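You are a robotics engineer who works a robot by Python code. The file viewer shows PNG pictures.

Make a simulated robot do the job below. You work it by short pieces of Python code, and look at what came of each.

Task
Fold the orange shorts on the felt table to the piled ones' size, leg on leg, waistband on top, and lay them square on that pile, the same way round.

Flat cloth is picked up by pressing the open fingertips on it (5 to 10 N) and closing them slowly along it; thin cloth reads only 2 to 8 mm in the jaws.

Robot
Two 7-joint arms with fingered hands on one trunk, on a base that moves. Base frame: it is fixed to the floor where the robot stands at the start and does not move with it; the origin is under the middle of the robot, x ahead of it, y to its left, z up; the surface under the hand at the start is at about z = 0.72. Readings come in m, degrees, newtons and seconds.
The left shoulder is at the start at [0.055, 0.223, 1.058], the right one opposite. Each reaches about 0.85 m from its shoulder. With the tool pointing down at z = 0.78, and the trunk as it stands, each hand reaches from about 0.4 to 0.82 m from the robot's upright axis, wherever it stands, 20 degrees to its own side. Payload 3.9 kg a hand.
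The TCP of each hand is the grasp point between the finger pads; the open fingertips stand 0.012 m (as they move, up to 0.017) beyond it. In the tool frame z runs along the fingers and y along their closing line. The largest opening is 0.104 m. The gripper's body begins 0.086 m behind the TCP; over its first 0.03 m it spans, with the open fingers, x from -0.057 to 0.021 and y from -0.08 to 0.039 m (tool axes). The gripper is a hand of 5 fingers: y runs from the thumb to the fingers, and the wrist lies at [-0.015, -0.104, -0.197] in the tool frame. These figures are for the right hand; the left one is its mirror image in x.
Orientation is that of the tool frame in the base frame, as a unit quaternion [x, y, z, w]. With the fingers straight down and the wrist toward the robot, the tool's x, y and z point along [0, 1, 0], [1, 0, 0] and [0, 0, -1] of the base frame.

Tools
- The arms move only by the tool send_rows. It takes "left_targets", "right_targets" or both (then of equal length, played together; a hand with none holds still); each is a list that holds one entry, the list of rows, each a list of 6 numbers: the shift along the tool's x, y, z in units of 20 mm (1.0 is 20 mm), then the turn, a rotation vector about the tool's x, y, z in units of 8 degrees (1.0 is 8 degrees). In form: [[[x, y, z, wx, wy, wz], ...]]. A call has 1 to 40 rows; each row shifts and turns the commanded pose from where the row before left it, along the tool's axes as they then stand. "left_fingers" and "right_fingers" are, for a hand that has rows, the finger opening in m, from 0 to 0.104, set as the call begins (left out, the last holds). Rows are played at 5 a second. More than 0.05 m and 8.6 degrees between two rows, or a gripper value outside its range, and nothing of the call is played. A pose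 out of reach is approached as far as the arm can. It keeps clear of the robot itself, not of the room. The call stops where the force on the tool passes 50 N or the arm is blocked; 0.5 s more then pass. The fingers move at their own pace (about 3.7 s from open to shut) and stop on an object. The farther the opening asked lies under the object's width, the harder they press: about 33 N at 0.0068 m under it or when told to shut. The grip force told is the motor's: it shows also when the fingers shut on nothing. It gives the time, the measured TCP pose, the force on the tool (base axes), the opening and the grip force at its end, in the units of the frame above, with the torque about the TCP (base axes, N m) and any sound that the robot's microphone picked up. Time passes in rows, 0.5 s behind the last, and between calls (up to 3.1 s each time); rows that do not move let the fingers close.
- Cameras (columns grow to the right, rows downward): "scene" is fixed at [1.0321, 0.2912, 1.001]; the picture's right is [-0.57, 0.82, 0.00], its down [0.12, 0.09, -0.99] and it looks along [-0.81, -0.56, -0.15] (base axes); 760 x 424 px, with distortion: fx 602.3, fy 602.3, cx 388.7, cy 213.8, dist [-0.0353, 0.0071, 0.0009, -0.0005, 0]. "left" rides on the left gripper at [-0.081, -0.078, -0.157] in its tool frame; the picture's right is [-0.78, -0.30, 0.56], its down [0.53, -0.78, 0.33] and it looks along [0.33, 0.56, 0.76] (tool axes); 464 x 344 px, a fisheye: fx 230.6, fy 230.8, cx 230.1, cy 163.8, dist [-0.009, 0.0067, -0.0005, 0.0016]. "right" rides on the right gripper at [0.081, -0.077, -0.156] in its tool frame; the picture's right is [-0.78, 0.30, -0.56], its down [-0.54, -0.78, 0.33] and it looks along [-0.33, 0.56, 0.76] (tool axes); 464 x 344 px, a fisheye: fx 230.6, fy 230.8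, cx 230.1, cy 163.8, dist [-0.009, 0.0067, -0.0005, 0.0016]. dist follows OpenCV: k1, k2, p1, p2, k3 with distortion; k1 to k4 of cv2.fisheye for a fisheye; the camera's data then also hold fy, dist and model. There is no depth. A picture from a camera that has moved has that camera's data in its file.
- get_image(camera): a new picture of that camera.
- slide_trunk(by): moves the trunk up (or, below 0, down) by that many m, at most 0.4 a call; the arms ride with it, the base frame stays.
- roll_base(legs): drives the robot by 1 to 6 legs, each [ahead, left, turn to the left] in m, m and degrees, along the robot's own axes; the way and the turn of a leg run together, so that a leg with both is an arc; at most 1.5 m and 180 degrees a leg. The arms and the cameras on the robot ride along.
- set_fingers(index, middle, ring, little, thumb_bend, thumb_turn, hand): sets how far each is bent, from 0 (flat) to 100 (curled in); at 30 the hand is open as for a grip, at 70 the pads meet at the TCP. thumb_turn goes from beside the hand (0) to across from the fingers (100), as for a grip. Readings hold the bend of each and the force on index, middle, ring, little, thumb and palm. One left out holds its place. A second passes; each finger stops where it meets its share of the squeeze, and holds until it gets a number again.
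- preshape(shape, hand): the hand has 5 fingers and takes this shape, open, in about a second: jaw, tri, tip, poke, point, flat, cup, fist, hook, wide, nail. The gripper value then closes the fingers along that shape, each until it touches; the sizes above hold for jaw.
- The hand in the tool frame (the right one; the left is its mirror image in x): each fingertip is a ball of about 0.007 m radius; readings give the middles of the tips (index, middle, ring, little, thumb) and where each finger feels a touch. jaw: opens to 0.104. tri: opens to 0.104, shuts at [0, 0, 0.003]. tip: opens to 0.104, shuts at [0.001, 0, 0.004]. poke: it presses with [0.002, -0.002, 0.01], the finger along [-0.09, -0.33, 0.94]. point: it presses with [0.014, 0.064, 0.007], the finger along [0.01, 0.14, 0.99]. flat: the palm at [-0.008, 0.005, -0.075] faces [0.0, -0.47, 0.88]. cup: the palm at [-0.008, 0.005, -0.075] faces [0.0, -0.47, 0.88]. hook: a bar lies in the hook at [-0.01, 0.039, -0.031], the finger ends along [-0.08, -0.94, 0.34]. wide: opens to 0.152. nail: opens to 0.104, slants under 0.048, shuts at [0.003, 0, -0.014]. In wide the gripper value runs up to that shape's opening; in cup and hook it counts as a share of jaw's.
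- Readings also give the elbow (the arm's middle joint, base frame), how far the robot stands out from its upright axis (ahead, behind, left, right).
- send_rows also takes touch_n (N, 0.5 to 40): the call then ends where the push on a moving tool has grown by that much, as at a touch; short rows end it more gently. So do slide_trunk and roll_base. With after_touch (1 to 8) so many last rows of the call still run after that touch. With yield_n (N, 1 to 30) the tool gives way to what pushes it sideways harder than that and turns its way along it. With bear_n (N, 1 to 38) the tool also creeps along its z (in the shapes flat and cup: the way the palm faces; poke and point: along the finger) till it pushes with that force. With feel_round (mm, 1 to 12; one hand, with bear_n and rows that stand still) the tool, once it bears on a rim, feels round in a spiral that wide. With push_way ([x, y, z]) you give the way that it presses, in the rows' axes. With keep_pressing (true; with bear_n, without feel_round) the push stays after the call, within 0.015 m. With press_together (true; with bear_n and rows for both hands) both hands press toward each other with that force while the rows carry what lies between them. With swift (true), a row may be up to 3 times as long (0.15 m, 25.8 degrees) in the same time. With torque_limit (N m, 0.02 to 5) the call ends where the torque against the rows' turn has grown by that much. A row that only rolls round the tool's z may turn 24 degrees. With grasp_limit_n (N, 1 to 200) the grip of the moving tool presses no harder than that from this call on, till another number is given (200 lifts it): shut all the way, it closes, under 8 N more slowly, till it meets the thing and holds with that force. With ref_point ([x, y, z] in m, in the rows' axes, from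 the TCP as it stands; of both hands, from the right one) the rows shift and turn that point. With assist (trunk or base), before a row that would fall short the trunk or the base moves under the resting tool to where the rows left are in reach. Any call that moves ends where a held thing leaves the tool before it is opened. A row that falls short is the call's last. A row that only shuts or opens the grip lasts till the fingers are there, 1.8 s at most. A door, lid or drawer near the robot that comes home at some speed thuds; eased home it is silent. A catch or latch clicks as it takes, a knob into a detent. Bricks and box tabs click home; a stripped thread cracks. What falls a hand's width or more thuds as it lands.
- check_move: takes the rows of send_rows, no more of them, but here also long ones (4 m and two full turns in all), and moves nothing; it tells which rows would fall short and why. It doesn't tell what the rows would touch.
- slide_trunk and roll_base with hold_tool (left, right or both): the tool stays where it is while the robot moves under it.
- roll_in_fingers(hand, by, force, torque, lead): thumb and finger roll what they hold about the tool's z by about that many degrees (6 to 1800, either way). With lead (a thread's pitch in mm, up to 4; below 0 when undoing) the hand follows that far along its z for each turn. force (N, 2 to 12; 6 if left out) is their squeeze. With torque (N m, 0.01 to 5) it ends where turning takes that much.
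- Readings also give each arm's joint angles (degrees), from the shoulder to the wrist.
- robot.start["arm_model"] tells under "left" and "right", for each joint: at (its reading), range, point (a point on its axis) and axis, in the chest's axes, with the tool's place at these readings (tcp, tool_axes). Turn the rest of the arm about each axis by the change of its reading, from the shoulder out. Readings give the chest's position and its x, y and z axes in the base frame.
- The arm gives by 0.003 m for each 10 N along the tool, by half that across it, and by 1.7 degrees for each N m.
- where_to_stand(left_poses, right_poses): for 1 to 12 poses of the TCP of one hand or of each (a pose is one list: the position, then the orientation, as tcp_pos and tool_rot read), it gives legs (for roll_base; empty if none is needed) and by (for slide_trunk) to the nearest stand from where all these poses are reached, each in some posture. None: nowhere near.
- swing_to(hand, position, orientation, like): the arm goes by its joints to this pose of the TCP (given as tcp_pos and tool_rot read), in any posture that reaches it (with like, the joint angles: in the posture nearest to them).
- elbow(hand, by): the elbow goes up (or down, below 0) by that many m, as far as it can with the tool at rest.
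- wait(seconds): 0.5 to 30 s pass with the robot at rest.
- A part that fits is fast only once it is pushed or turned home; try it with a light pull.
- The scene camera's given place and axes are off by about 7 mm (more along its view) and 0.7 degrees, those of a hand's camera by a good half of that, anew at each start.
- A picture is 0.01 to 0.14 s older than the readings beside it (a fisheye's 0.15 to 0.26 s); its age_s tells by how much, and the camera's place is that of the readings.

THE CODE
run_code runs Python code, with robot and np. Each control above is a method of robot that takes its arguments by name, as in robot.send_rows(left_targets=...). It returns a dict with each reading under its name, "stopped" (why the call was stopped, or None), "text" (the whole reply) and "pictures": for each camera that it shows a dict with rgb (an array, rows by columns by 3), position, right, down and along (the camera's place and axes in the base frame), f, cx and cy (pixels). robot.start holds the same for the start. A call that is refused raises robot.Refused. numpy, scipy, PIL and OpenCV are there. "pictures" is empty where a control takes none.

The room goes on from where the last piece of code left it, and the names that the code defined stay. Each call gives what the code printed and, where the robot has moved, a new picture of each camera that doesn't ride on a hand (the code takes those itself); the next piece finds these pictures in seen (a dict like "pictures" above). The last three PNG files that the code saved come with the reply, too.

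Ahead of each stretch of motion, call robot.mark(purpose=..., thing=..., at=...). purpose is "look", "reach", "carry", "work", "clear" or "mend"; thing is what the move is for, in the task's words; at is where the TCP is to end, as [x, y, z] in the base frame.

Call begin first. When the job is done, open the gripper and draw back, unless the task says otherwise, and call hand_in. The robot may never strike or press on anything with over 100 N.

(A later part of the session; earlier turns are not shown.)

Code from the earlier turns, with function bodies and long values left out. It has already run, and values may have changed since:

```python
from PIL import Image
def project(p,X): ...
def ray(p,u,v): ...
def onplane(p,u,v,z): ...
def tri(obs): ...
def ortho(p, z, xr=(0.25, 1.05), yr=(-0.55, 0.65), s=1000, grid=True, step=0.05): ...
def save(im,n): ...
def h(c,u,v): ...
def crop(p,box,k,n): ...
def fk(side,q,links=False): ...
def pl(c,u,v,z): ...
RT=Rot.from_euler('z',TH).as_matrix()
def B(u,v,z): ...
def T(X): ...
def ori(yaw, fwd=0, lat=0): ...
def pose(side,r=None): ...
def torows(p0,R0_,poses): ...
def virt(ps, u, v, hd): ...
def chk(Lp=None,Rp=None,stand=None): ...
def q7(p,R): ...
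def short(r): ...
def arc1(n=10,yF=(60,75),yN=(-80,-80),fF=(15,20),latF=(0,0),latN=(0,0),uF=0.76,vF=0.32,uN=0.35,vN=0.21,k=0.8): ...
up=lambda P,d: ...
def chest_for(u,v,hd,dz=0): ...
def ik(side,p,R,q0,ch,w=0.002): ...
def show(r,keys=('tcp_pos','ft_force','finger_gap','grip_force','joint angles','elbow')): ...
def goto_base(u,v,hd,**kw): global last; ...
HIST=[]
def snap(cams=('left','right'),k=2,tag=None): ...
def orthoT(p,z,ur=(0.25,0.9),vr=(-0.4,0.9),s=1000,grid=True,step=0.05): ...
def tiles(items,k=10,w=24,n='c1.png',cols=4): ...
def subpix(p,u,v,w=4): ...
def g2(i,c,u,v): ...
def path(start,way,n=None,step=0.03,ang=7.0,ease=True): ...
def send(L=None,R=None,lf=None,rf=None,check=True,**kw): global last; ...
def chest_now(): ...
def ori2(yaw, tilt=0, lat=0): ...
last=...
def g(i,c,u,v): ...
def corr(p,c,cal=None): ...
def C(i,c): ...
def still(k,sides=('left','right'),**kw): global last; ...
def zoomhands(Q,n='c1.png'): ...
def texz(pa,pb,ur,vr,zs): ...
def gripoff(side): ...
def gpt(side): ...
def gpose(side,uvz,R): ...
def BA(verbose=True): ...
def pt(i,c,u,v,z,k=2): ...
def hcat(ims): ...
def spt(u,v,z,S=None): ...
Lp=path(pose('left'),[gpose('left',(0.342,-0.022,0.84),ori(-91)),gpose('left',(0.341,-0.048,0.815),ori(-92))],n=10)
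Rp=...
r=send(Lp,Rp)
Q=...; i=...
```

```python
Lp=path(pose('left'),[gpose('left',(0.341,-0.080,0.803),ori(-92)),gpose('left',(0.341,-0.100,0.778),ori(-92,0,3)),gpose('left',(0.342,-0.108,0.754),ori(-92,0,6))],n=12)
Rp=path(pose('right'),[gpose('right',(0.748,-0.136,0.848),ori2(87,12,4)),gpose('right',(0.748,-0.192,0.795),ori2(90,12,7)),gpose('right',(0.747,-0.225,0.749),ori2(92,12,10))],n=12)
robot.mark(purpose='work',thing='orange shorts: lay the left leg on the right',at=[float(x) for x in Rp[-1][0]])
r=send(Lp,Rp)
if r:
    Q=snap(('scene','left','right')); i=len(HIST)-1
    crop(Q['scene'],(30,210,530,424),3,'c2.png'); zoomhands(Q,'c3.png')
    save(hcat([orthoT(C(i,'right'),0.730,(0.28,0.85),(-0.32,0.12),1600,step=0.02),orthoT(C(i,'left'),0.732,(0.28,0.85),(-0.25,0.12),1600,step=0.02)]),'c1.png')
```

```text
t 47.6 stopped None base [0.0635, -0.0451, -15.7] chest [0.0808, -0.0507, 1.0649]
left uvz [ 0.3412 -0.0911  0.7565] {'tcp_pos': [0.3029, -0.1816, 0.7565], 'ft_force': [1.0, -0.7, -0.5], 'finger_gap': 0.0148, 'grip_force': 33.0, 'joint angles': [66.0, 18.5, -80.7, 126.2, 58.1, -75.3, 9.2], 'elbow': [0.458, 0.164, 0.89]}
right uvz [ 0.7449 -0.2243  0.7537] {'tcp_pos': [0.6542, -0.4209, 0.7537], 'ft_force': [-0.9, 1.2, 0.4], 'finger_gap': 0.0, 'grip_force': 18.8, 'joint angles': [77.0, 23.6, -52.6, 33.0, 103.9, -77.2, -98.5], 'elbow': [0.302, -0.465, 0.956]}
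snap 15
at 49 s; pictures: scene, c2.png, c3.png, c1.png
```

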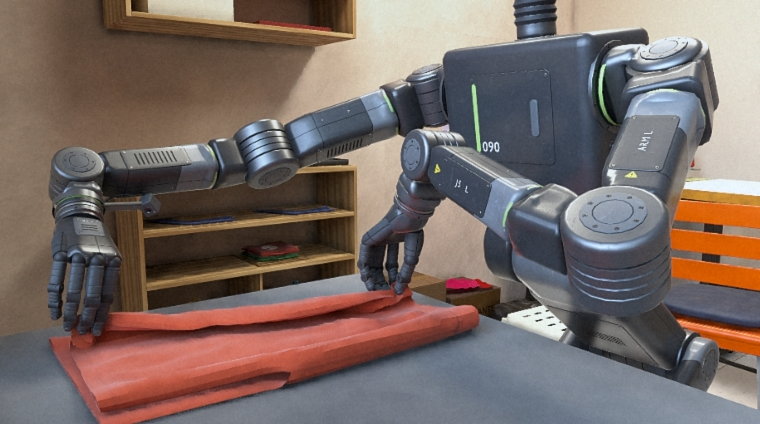

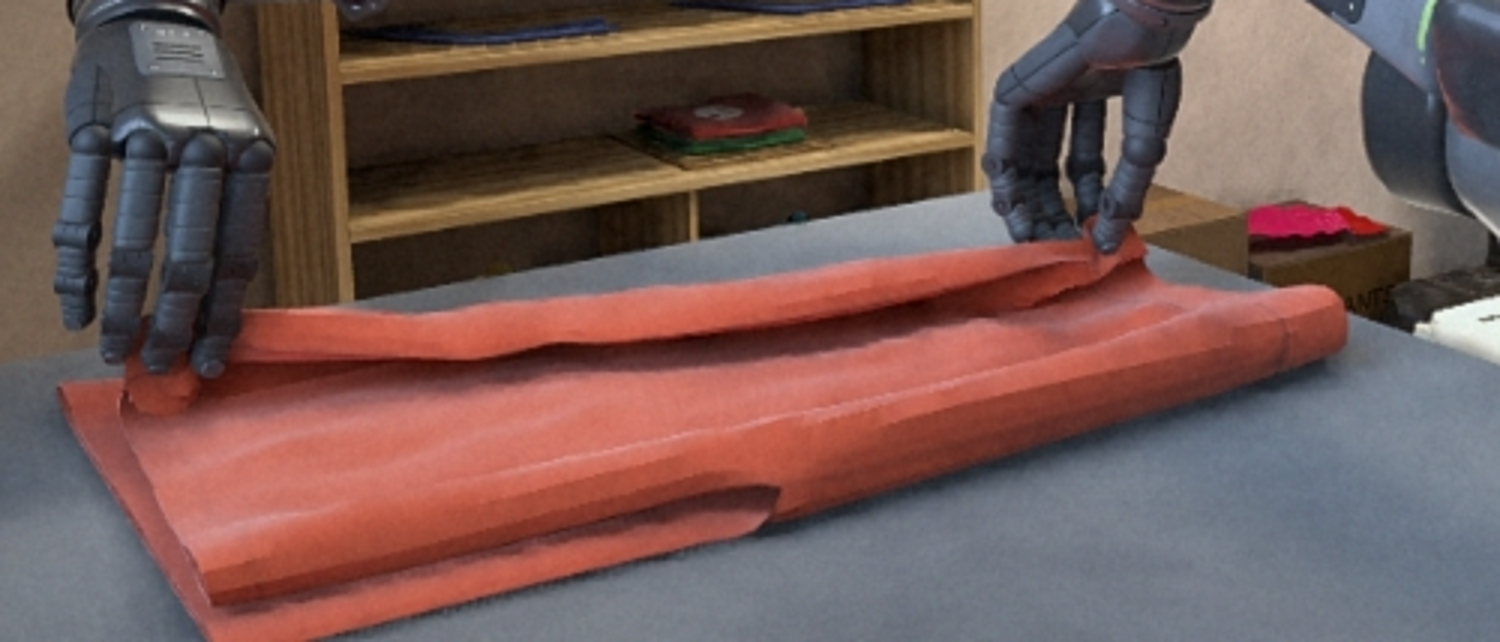

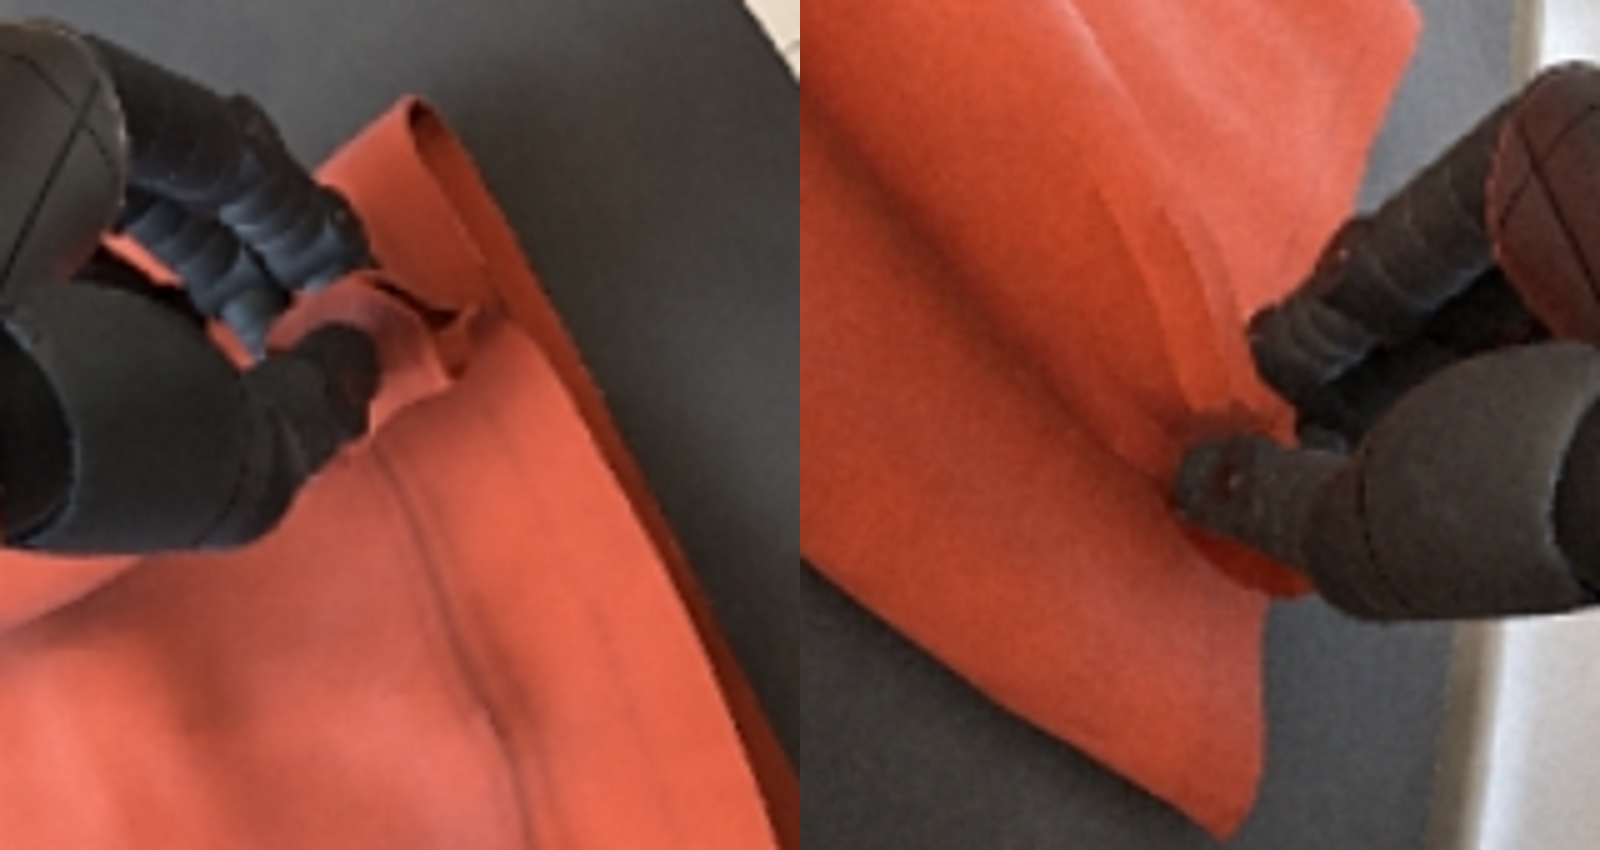

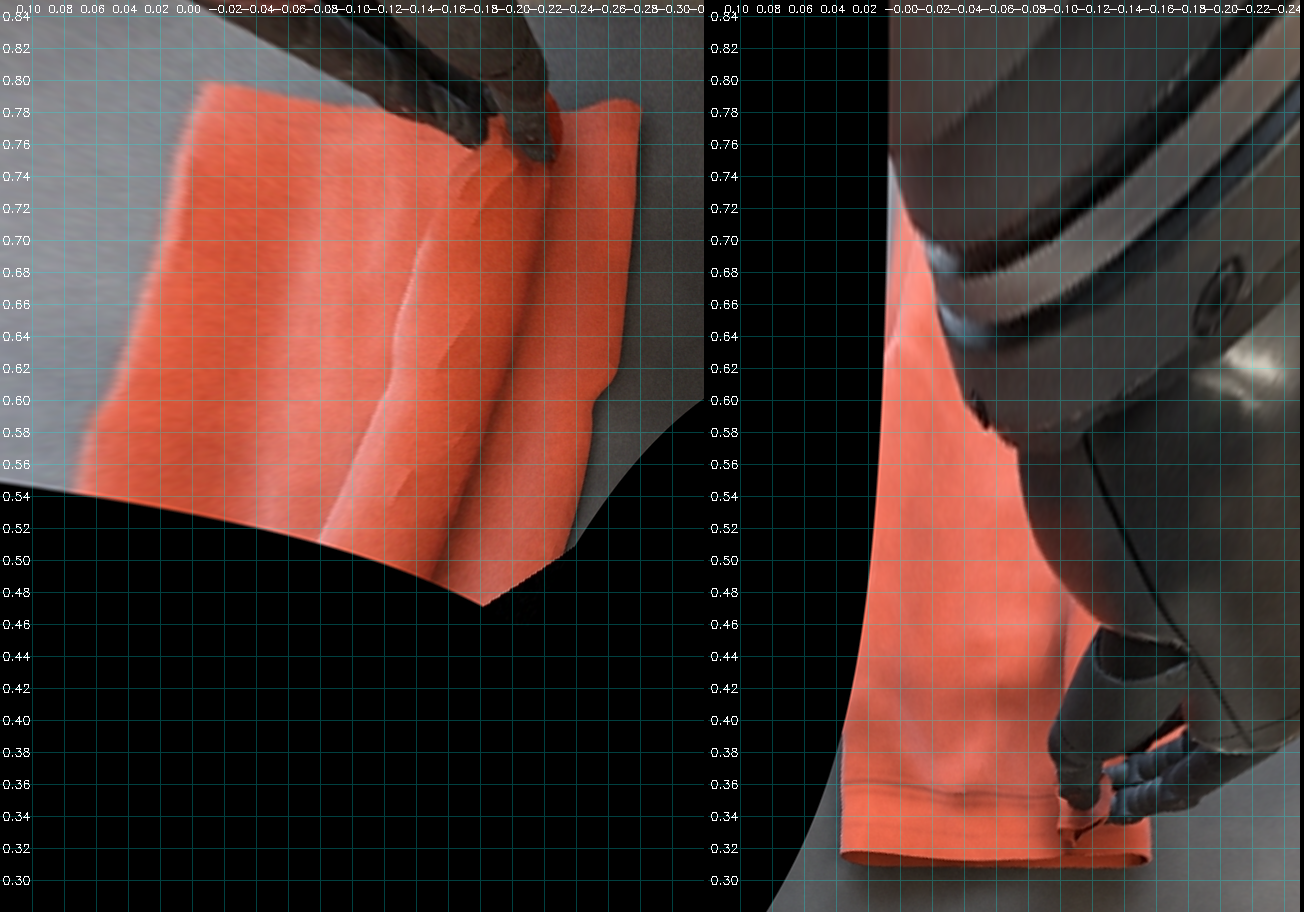

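```python
pl_,pr_=pose('left'),pose('right')
Lp=[up(pl_,0.0008*k) for k in range(1,10)]; Rp=[up(pr_,0.0008*k) for k in range(1,10)]
Lp+=path(Lp[-1],[(pl_[0]+B(0,0.005,0.075),ori(-90))],n=7); Rp+=path(Rp[-1],[(pr_[0]+B(-0.01,0.0,0.085),ori2(85,12,3))],n=7)
robot.mark(purpose='clear',thing='orange shorts',at=[float(x) for x in Rp[-1][0]])
r=send(Lp,Rp,lf=0.075,rf=0.075)
if r:
    Q=snap(('scene','left','right')); i=len(HIST)-1
    crop(Q['scene'],(30,210,530,424),3,'c2.png')
    save(hcat([orthoT(C(i,'right'),0.732,(0.28,0.85),(-0.32,0.12),1600,step=0.02),orthoT(C(i,'left'),0.735,(0.28,0.85),(-0.3,0.12),1600,step=0.02)]),'c1.png')
```

```text
t 53.6 stopped None base [0.0635, -0.0451, -15.7] chest [0.081, -0.0508, 1.0645]
left uvz [ 0.342  -0.0861  0.8314] {'tcp_pos': [0.305, -0.177, 0.8314], 'ft_force': [-0.1, -0.1, -0.1], 'finger_gap': 0.0754, 'grip_force': 0.1, 'joint angles': [71.0, 20.2, -71.5, 132.5, 66.1, -77.4, 13.5], 'elbow': [0.473, 0.17, 0.917]}
right uvz [ 0.7356 -0.2237  0.8388] {'tcp_pos': [0.6454, -0.4178, 0.8388], 'ft_force': [0.3, -0.2, 0.4], 'finger_gap': 0.0718, 'grip_force': 0.1, 'joint angles': [82.2, 32.0, -57.8, 55.5, 98.4, -75.2, -72.9], 'elbow': [0.28, -0.504, 0.987]}
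snap 16
at 54 s; pictures: scene, right_16.png, c2.png, c1.png
```

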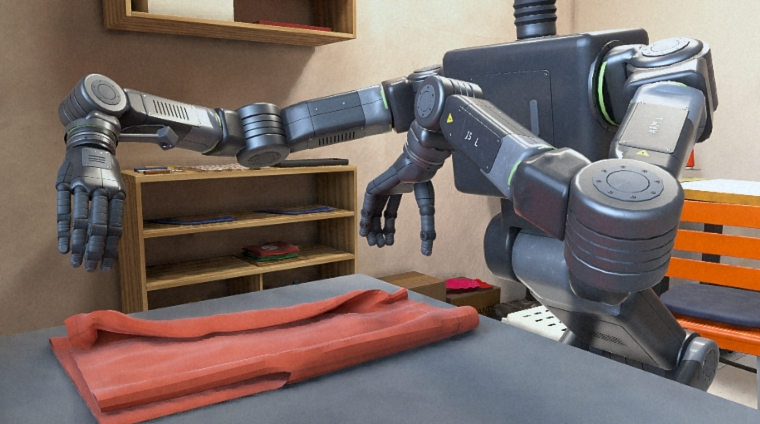

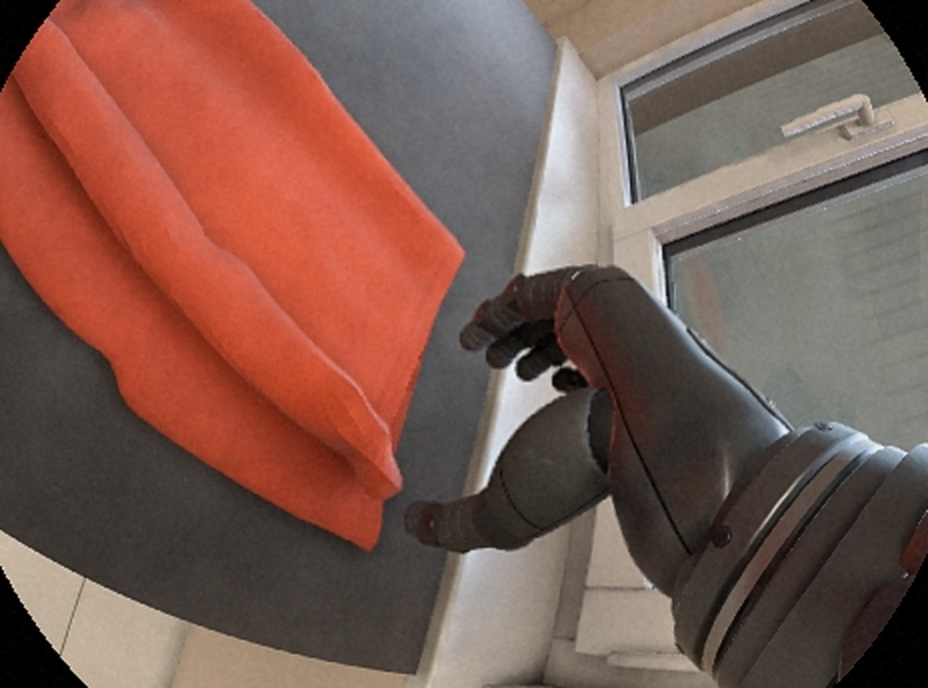

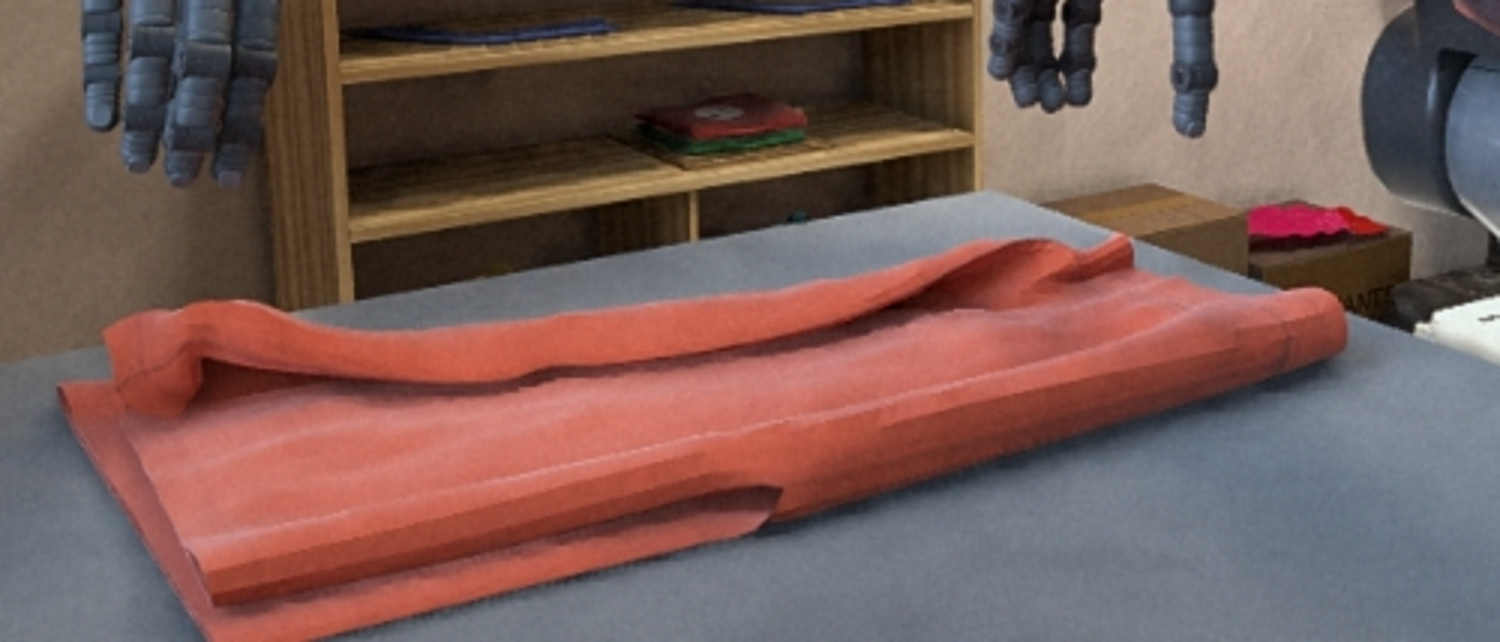

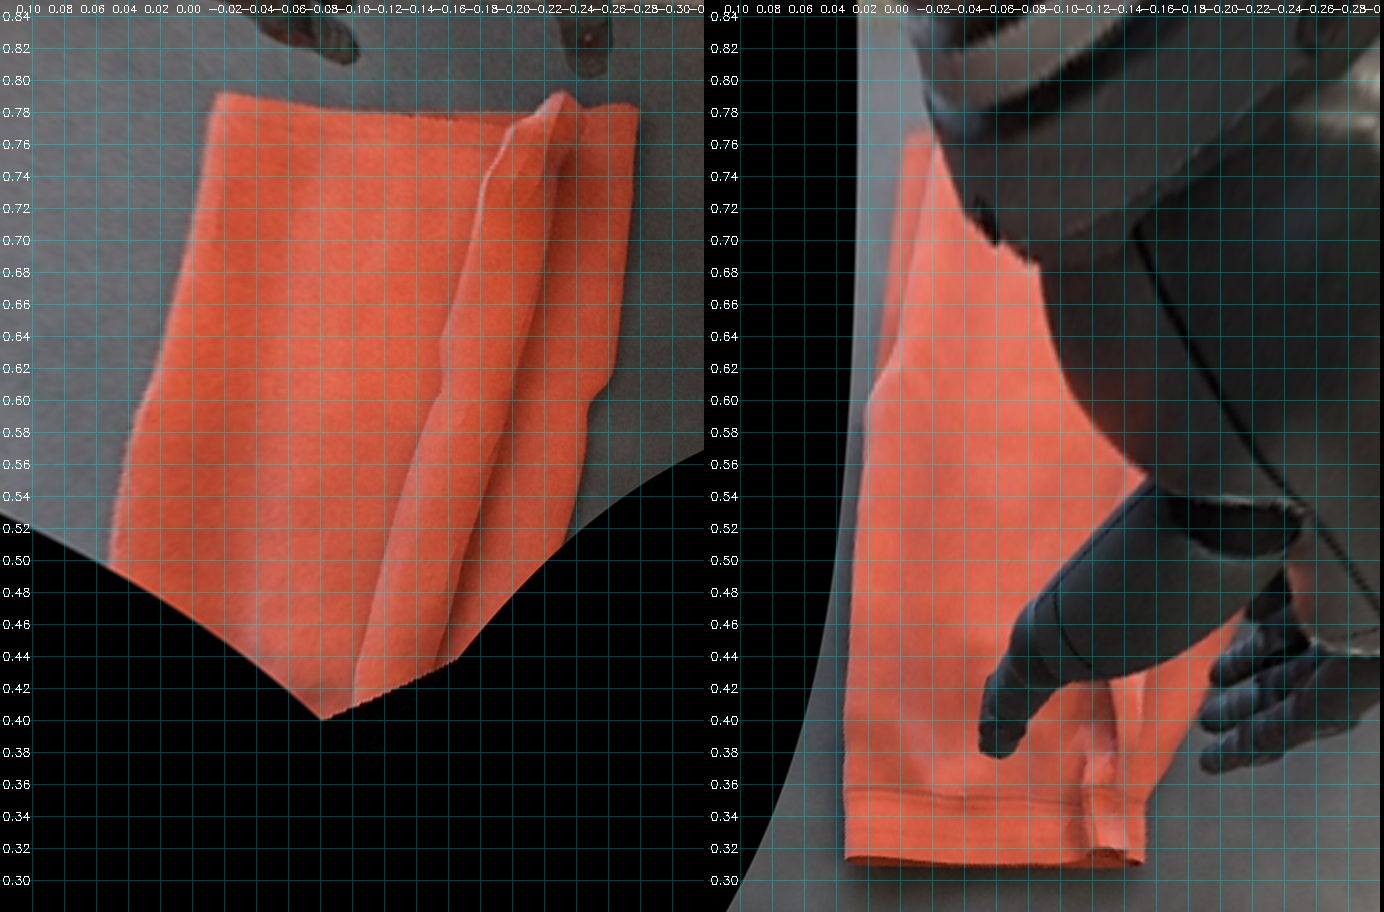

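```python
def curve3d(pa,ptsA,pb,polyB):
    polyB=np.array(polyB,float); t=np.linspace(0,len(polyB)-1,300)
    PB=np.stack([np.interp(t,np.arange(len(polyB)),polyB[:,k]) for k in (0,1)],1)
    DB=np.array([ray(pb,*q) for q in PB]); out=[]
    for a in ptsA:
        da=ray(pa,*a); nrm=np.cross(da,DB); nrm/=np.linalg.norm(nrm,axis=1)[:,None]
        d=np.abs(nrm@(pb['position']-pa['position'])); j=d.argmin()
        X,_=tri([(pa,*a),(pb,*PB[j])]); out.append(np.r_[T(X),d[j]])
    return np.array(out).round(4)
sc=lambda L,o=(30,210),k=3:[(o[0]+(u+.5)/k-.5,o[1]+(v+.5)/k-.5) for u,v in L]
h2=lambda L:[((u+.5)/2-.5,(v+.5)/2-.5) for u,v in L]
edgeS=sc([(205,358),(260,370),(350,378),(450,384),(540,366),(650,356),(760,336),(870,306),(930,282)])
edgeR=h2([(398,480),(388,430),(368,398),(350,375),(290,320),(245,262),(222,250),(205,235),(170,165),(120,90),(75,20),(62,0)])
print(curve3d(C(16,'scene'),edgeS,C(16,'right'),edgeR))
crop(HIST[16]['right'],(0,0,250,300),4,'c1.png')
crop(HIST[16]['left'],(150,120,380,344),5,'c2.png')
crop(HIST[16]['scene'],(300,270,490,350),8,'c3.png')
```

```text
[[ 7.429e-01 -2.000e-01  7.539e-01  1.000e-04]
 [ 7.250e-01 -1.877e-01  7.484e-01  1.000e-04]
 [ 6.920e-01 -1.765e-01  7.408e-01  7.000e-04]
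 [ 6.556e-01 -1.620e-01  7.341e-01  5.000e-04]
 [ 6.168e-01 -1.579e-01  7.349e-01  1.000e-04]
 [ 5.737e-01 -1.394e-01  7.352e-01  6.000e-04]
 [ 5.273e-01 -1.234e-01  7.389e-01  8.000e-04]
 [ 4.761e-01 -1.112e-01  7.459e-01  9.000e-04]
 [ 4.453e-01 -1.063e-01  7.529e-01  4.000e-04]]
at 54 s; pictures: c1.png, c2.png, c3.png
```

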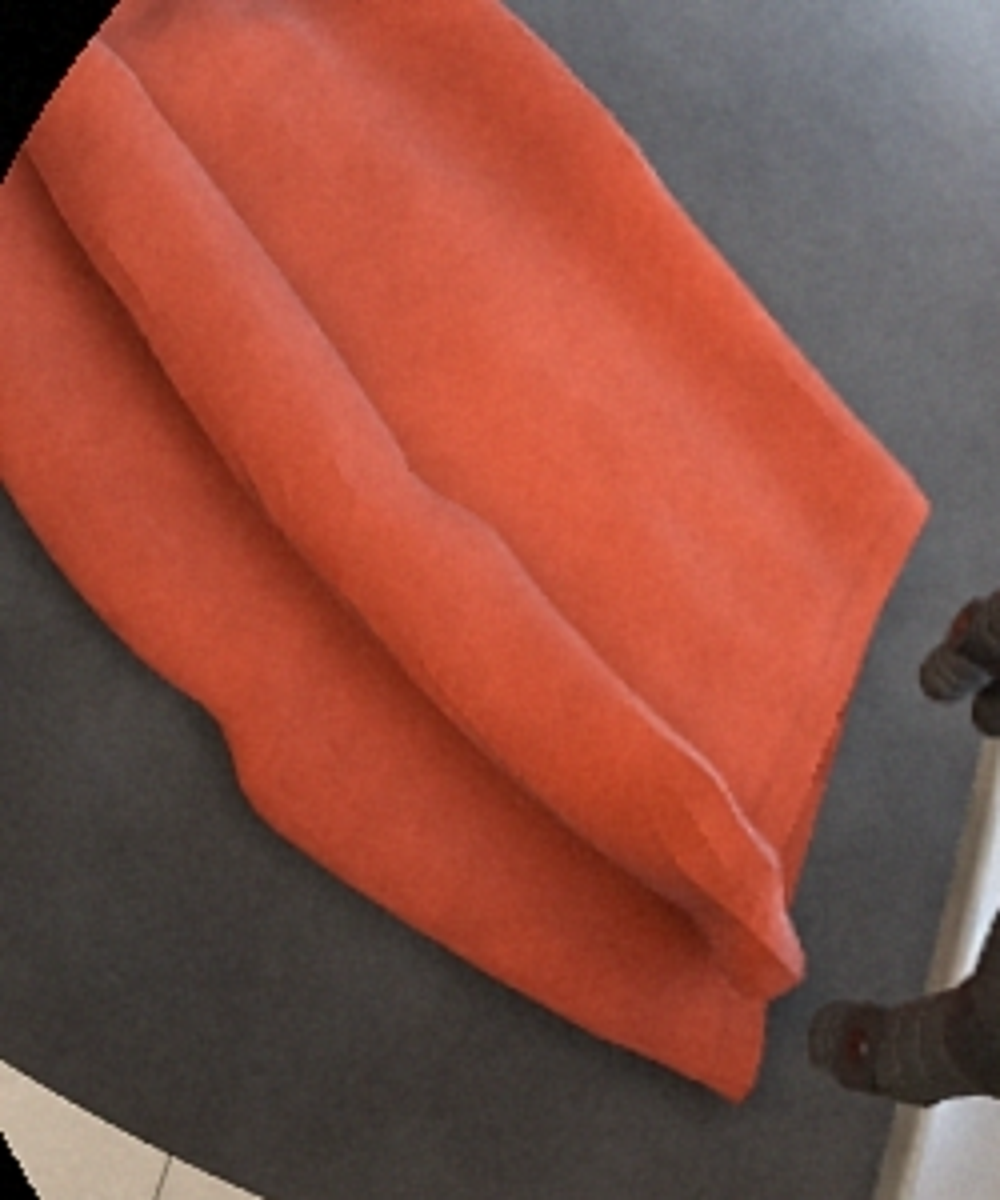

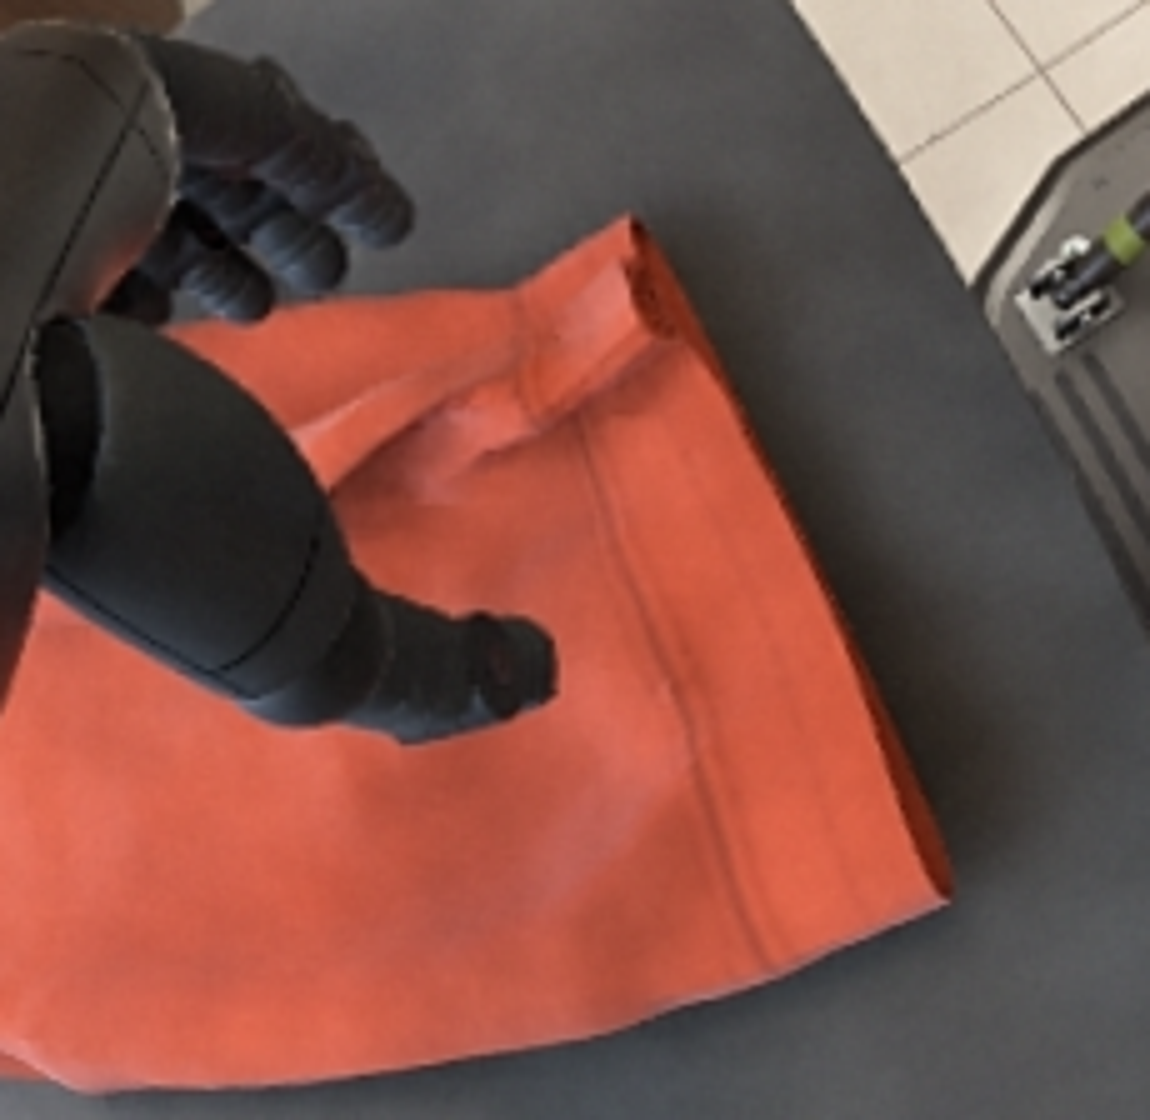

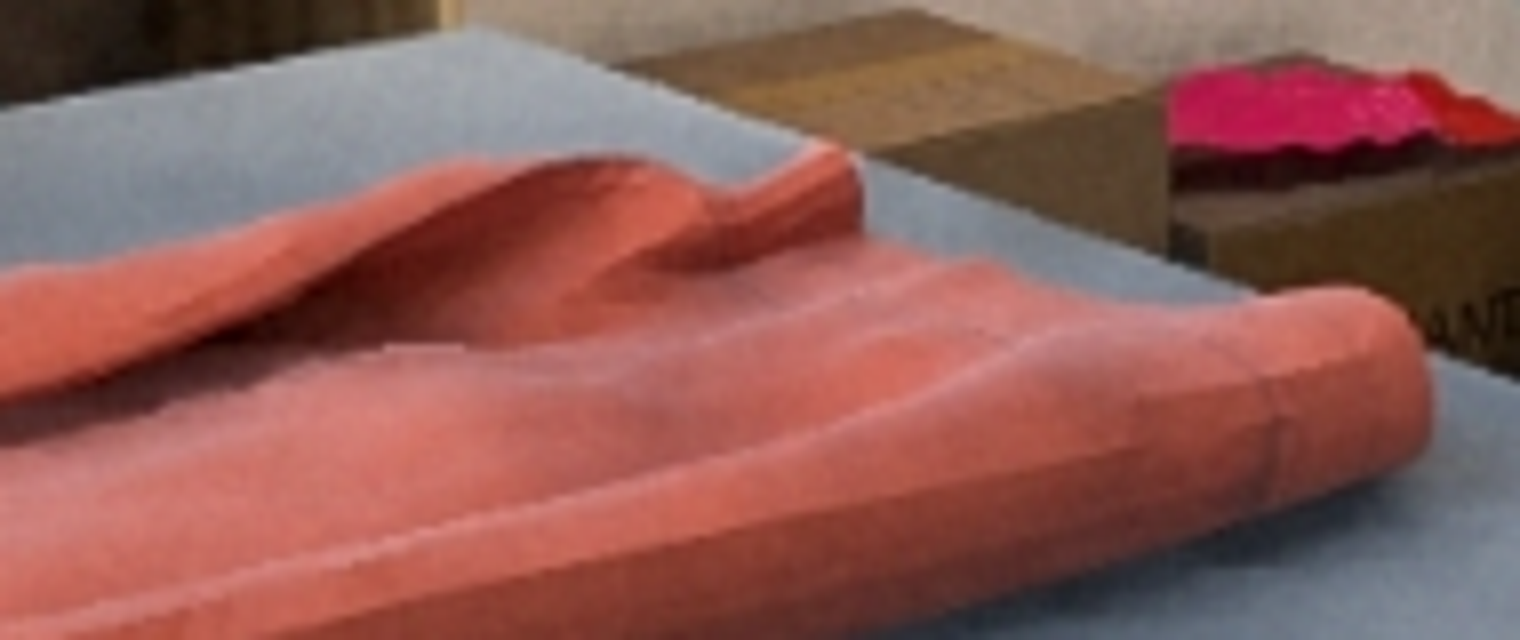

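```python
tR=np.array(last['right_fingertips']); tL=np.array(last['left_fingertips']); print(tR,tL)
def tpose(off,uvz,R): return (B(*uvz)-R@off,R)
oR=(tR[0]+tR[1])/2; oL=tL[4]
RRs=ori2(88,4,-18); RLs=ori(-88,0,-15)
Ra=path(pose('right'),[tpose(oR,(0.722,-0.148,0.775),RRs),tpose(oR,(0.722,-0.152,0.7385),RRs)],n=9)
La=path(pose('left'),[tpose(oL,(0.415,-0.062,0.785),RLs),tpose(oL,(0.420,-0.078,0.744),RLs)],n=9)
Rb=path(Ra[-1],[tpose(oR,(0.724,-0.20,0.738),RRs),tpose(oR,(0.730,-0.245,0.738),RRs),tpose(oR,(0.745,-0.275,0.737),RRs)],n=13)
Lb=path(La[-1],[tpose(oL,(0.422,-0.115,0.741),RLs),tpose(oL,(0.422,-0.150,0.739),RLs),tpose(oL,(0.415,-0.180,0.738),RLs)],n=13)
for P_,t_ in ((Ra[-1],tR),(La[-1],tL)): print(((t_@P_[1].T+P_[0])@RT).round(3))
robot.mark(purpose='mend',thing='orange shorts: stroke the curled side seam flat',at=[float(x) for x in Rb[-1][0]])
r=send(La+Lb,Ra+Rb)
def look(ur=(0.28,0.85),vr=(-0.34,0.1),z=0.732,box=(30,210,530,424)):
    global Q,i
    Q=snap(('scene','left','right')); i=len(HIST)-1
    crop(Q['scene'],box,3,'c2.png')
    save(hcat([np.array(Image.fromarray(Q[c]['rgb']).resize((928,688),Image.LANCZOS)) for c in ('left','right')]),'c3.png')
    save(hcat([orthoT(C(i,c),z,ur,vr,1500,step=0.05) for c in ('left','right')]),'c1.png')
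if r: look()
```

```text
[[ 0.0057  0.0444  0.0041]
 [-0.0113  0.0443  0.0045]
 [-0.027   0.0446  0.0002]
 [-0.0418  0.0431 -0.0126]
 [ 0.0001 -0.0467  0.002 ]] [[-0.0065  0.0433  0.0038]
 [ 0.0109  0.0447  0.0046]
 [ 0.0266  0.0449 -0.0001]
 [ 0.042   0.0467 -0.0148]
 [ 0.0006 -0.046   0.0035]]
[[ 0.714 -0.152  0.738]
 [ 0.73  -0.152  0.739]
 [ 0.746 -0.151  0.744]
 [ 0.76  -0.148  0.758]
 [ 0.716 -0.238  0.769]]
[[ 0.416 -0.165  0.767]
 [ 0.433 -0.165  0.766]
 [ 0.449 -0.164  0.771]
 [ 0.465 -0.161  0.785]
 [ 0.42  -0.078  0.744]]
t 58.3 stopped None base [0.0635, -0.0451, -15.7] chest [0.0809, -0.0513, 1.065]
left uvz [ 0.4162 -0.2232  0.7534] {'tcp_pos': [0.3385, -0.3293, 0.7534], 'ft_force': [0.1, 0.5, 0.3], 'finger_gap': 0.0754, 'grip_force': 0.0, 'joint angles': [58.4, 7.5, -74.4, 102.9, 55.7, -53.4, -4.4], 'elbow': [0.427, 0.109, 0.851]}
right uvz [ 0.74   -0.3163  0.755 ] {'tcp_pos': [0.6242, -0.508, 0.755], 'ft_force': [0.3, -0.4, 0.1], 'finger_gap': 0.0718, 'grip_force': 0.0, 'joint angles': [85.7, 23.2, -67.4, 29.8, 87.5, -81.6, -86.7], 'elbow': [0.316, -0.465, 0.997]}
snap 17
at 58 s; pictures: scene, c2.png, c3.png, c1.png
```

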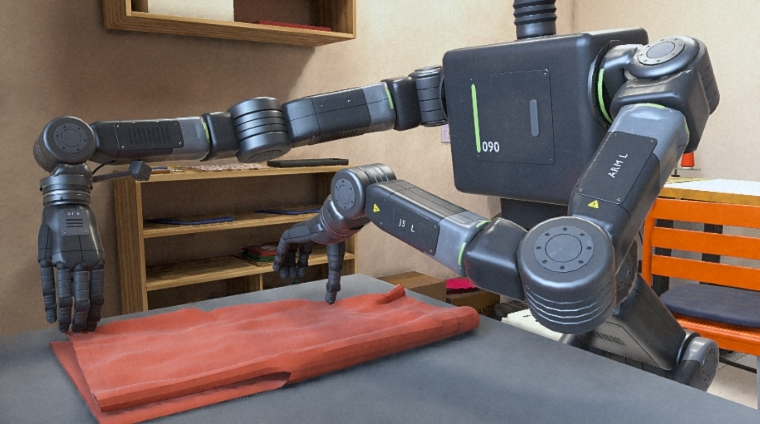

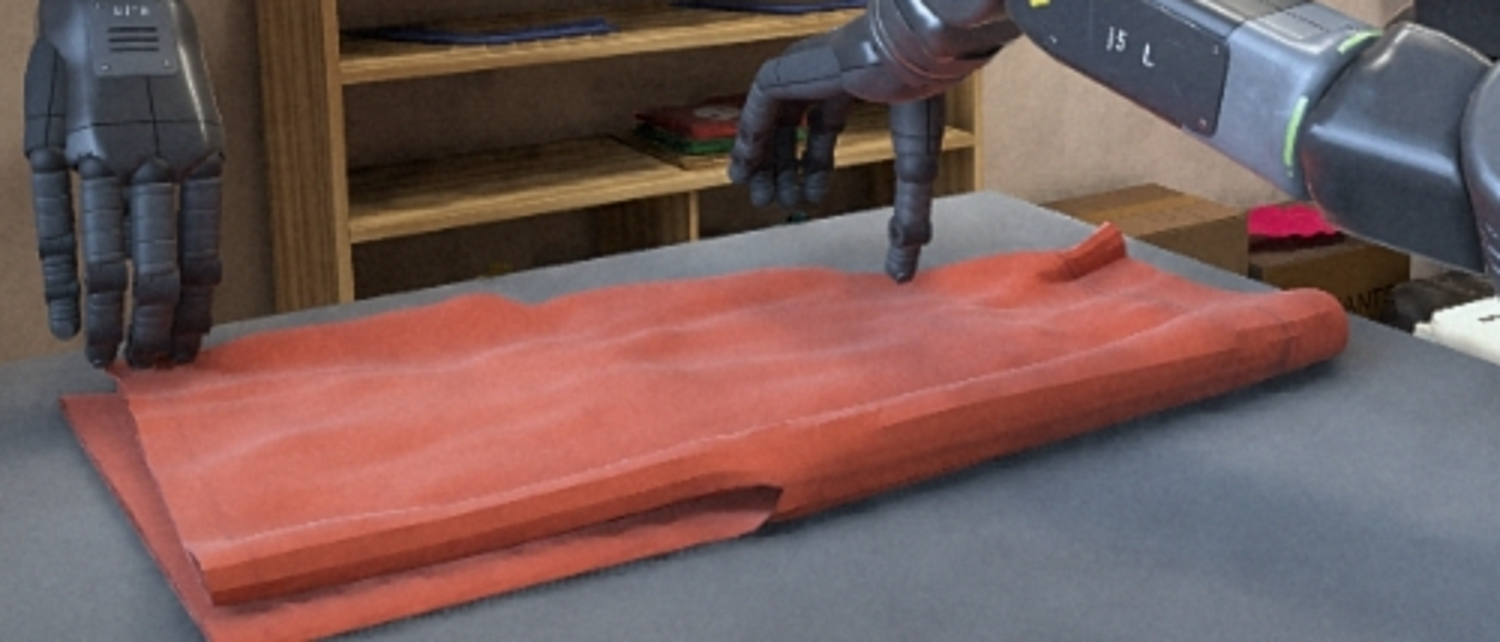

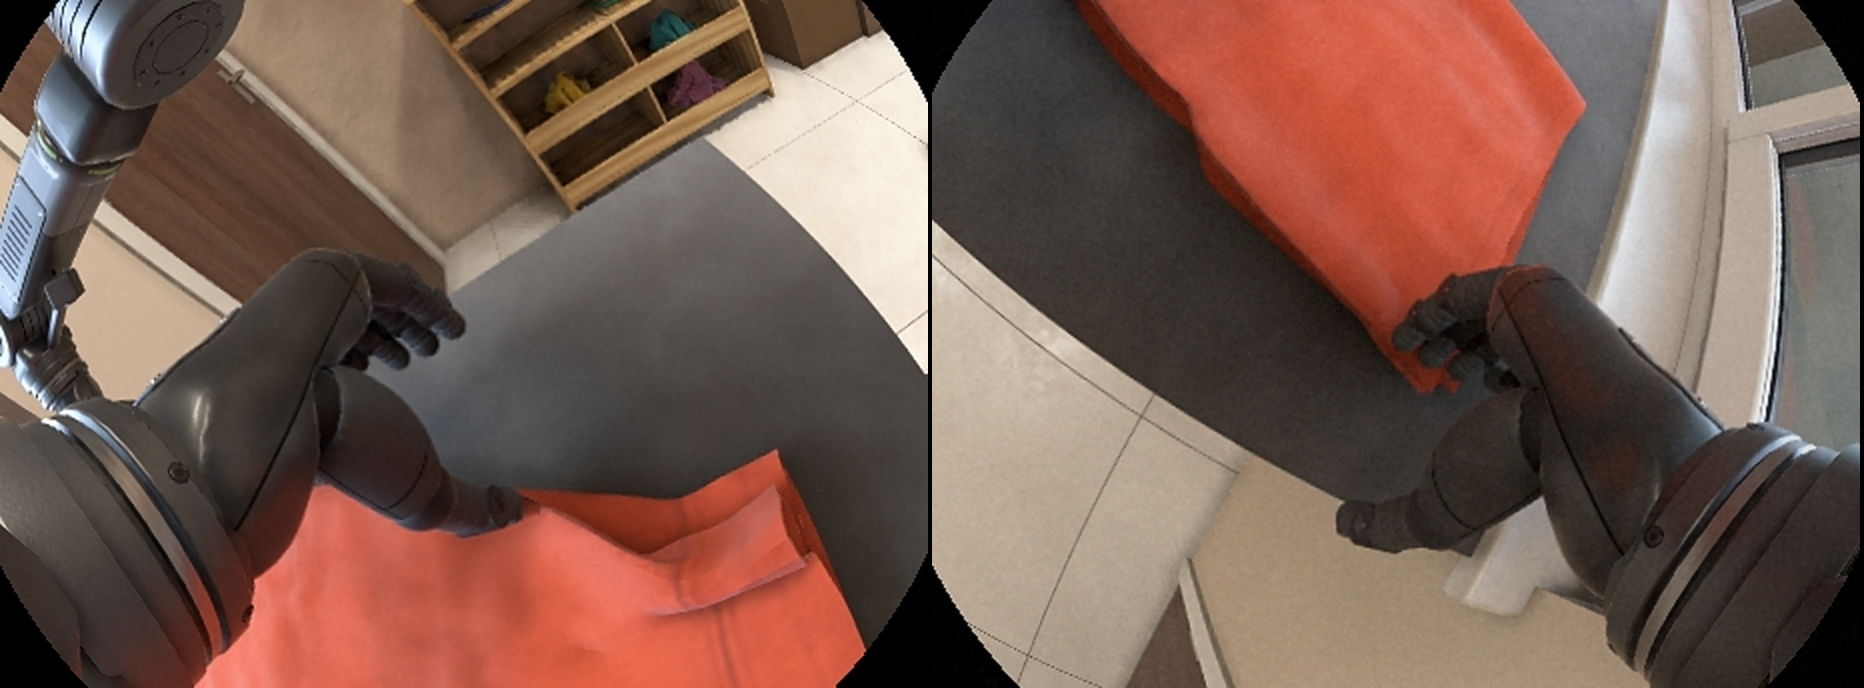

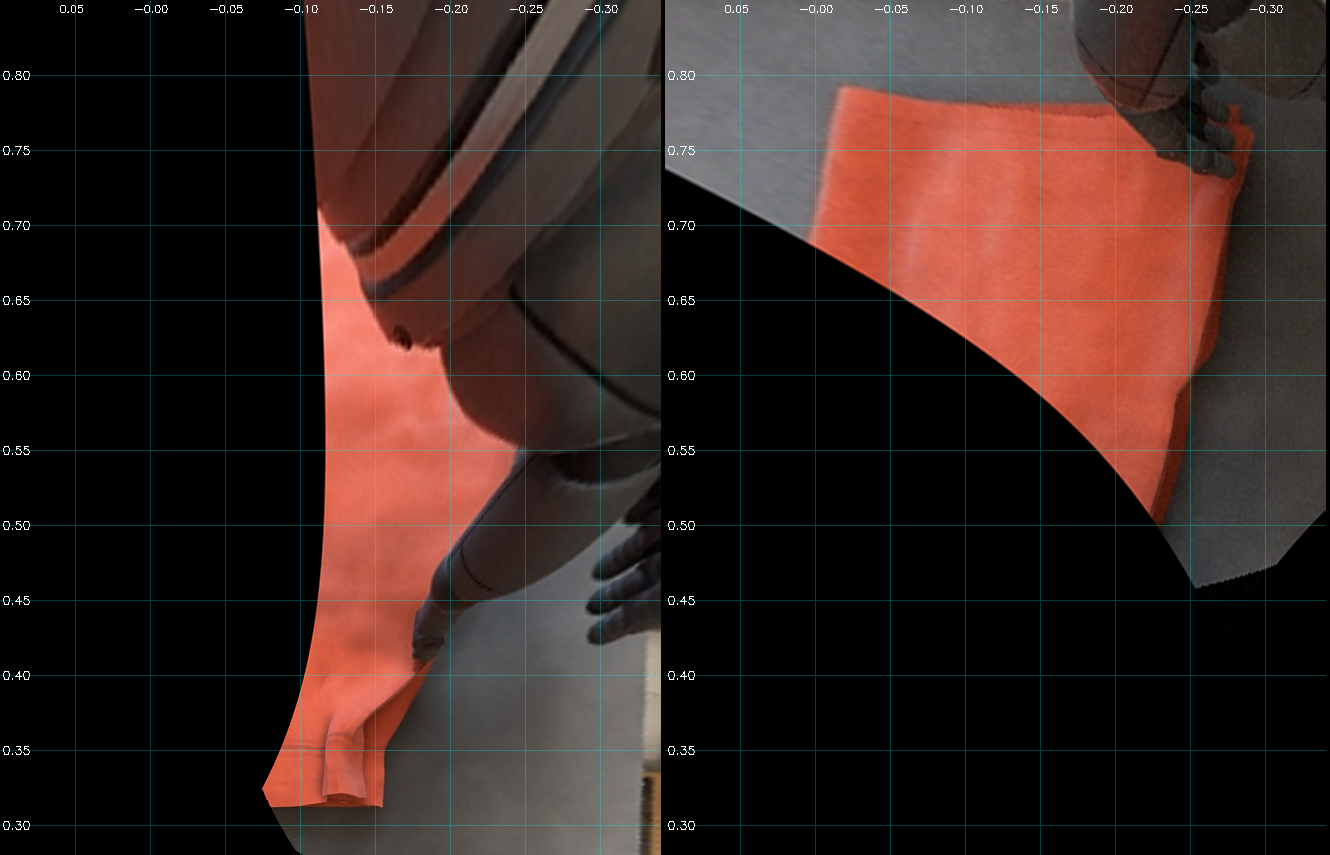

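```python
crop(Q['left'],(240,200,440,330),7,'c1.png')
crop(Q['scene'],(320,270,430,320),12,'c2.png')
crop(HIST[16]['left'],(200,150,310,230),12,'c3.png')
```

```text
at 58 s; pictures: c1.png, c2.png, c3.png
```

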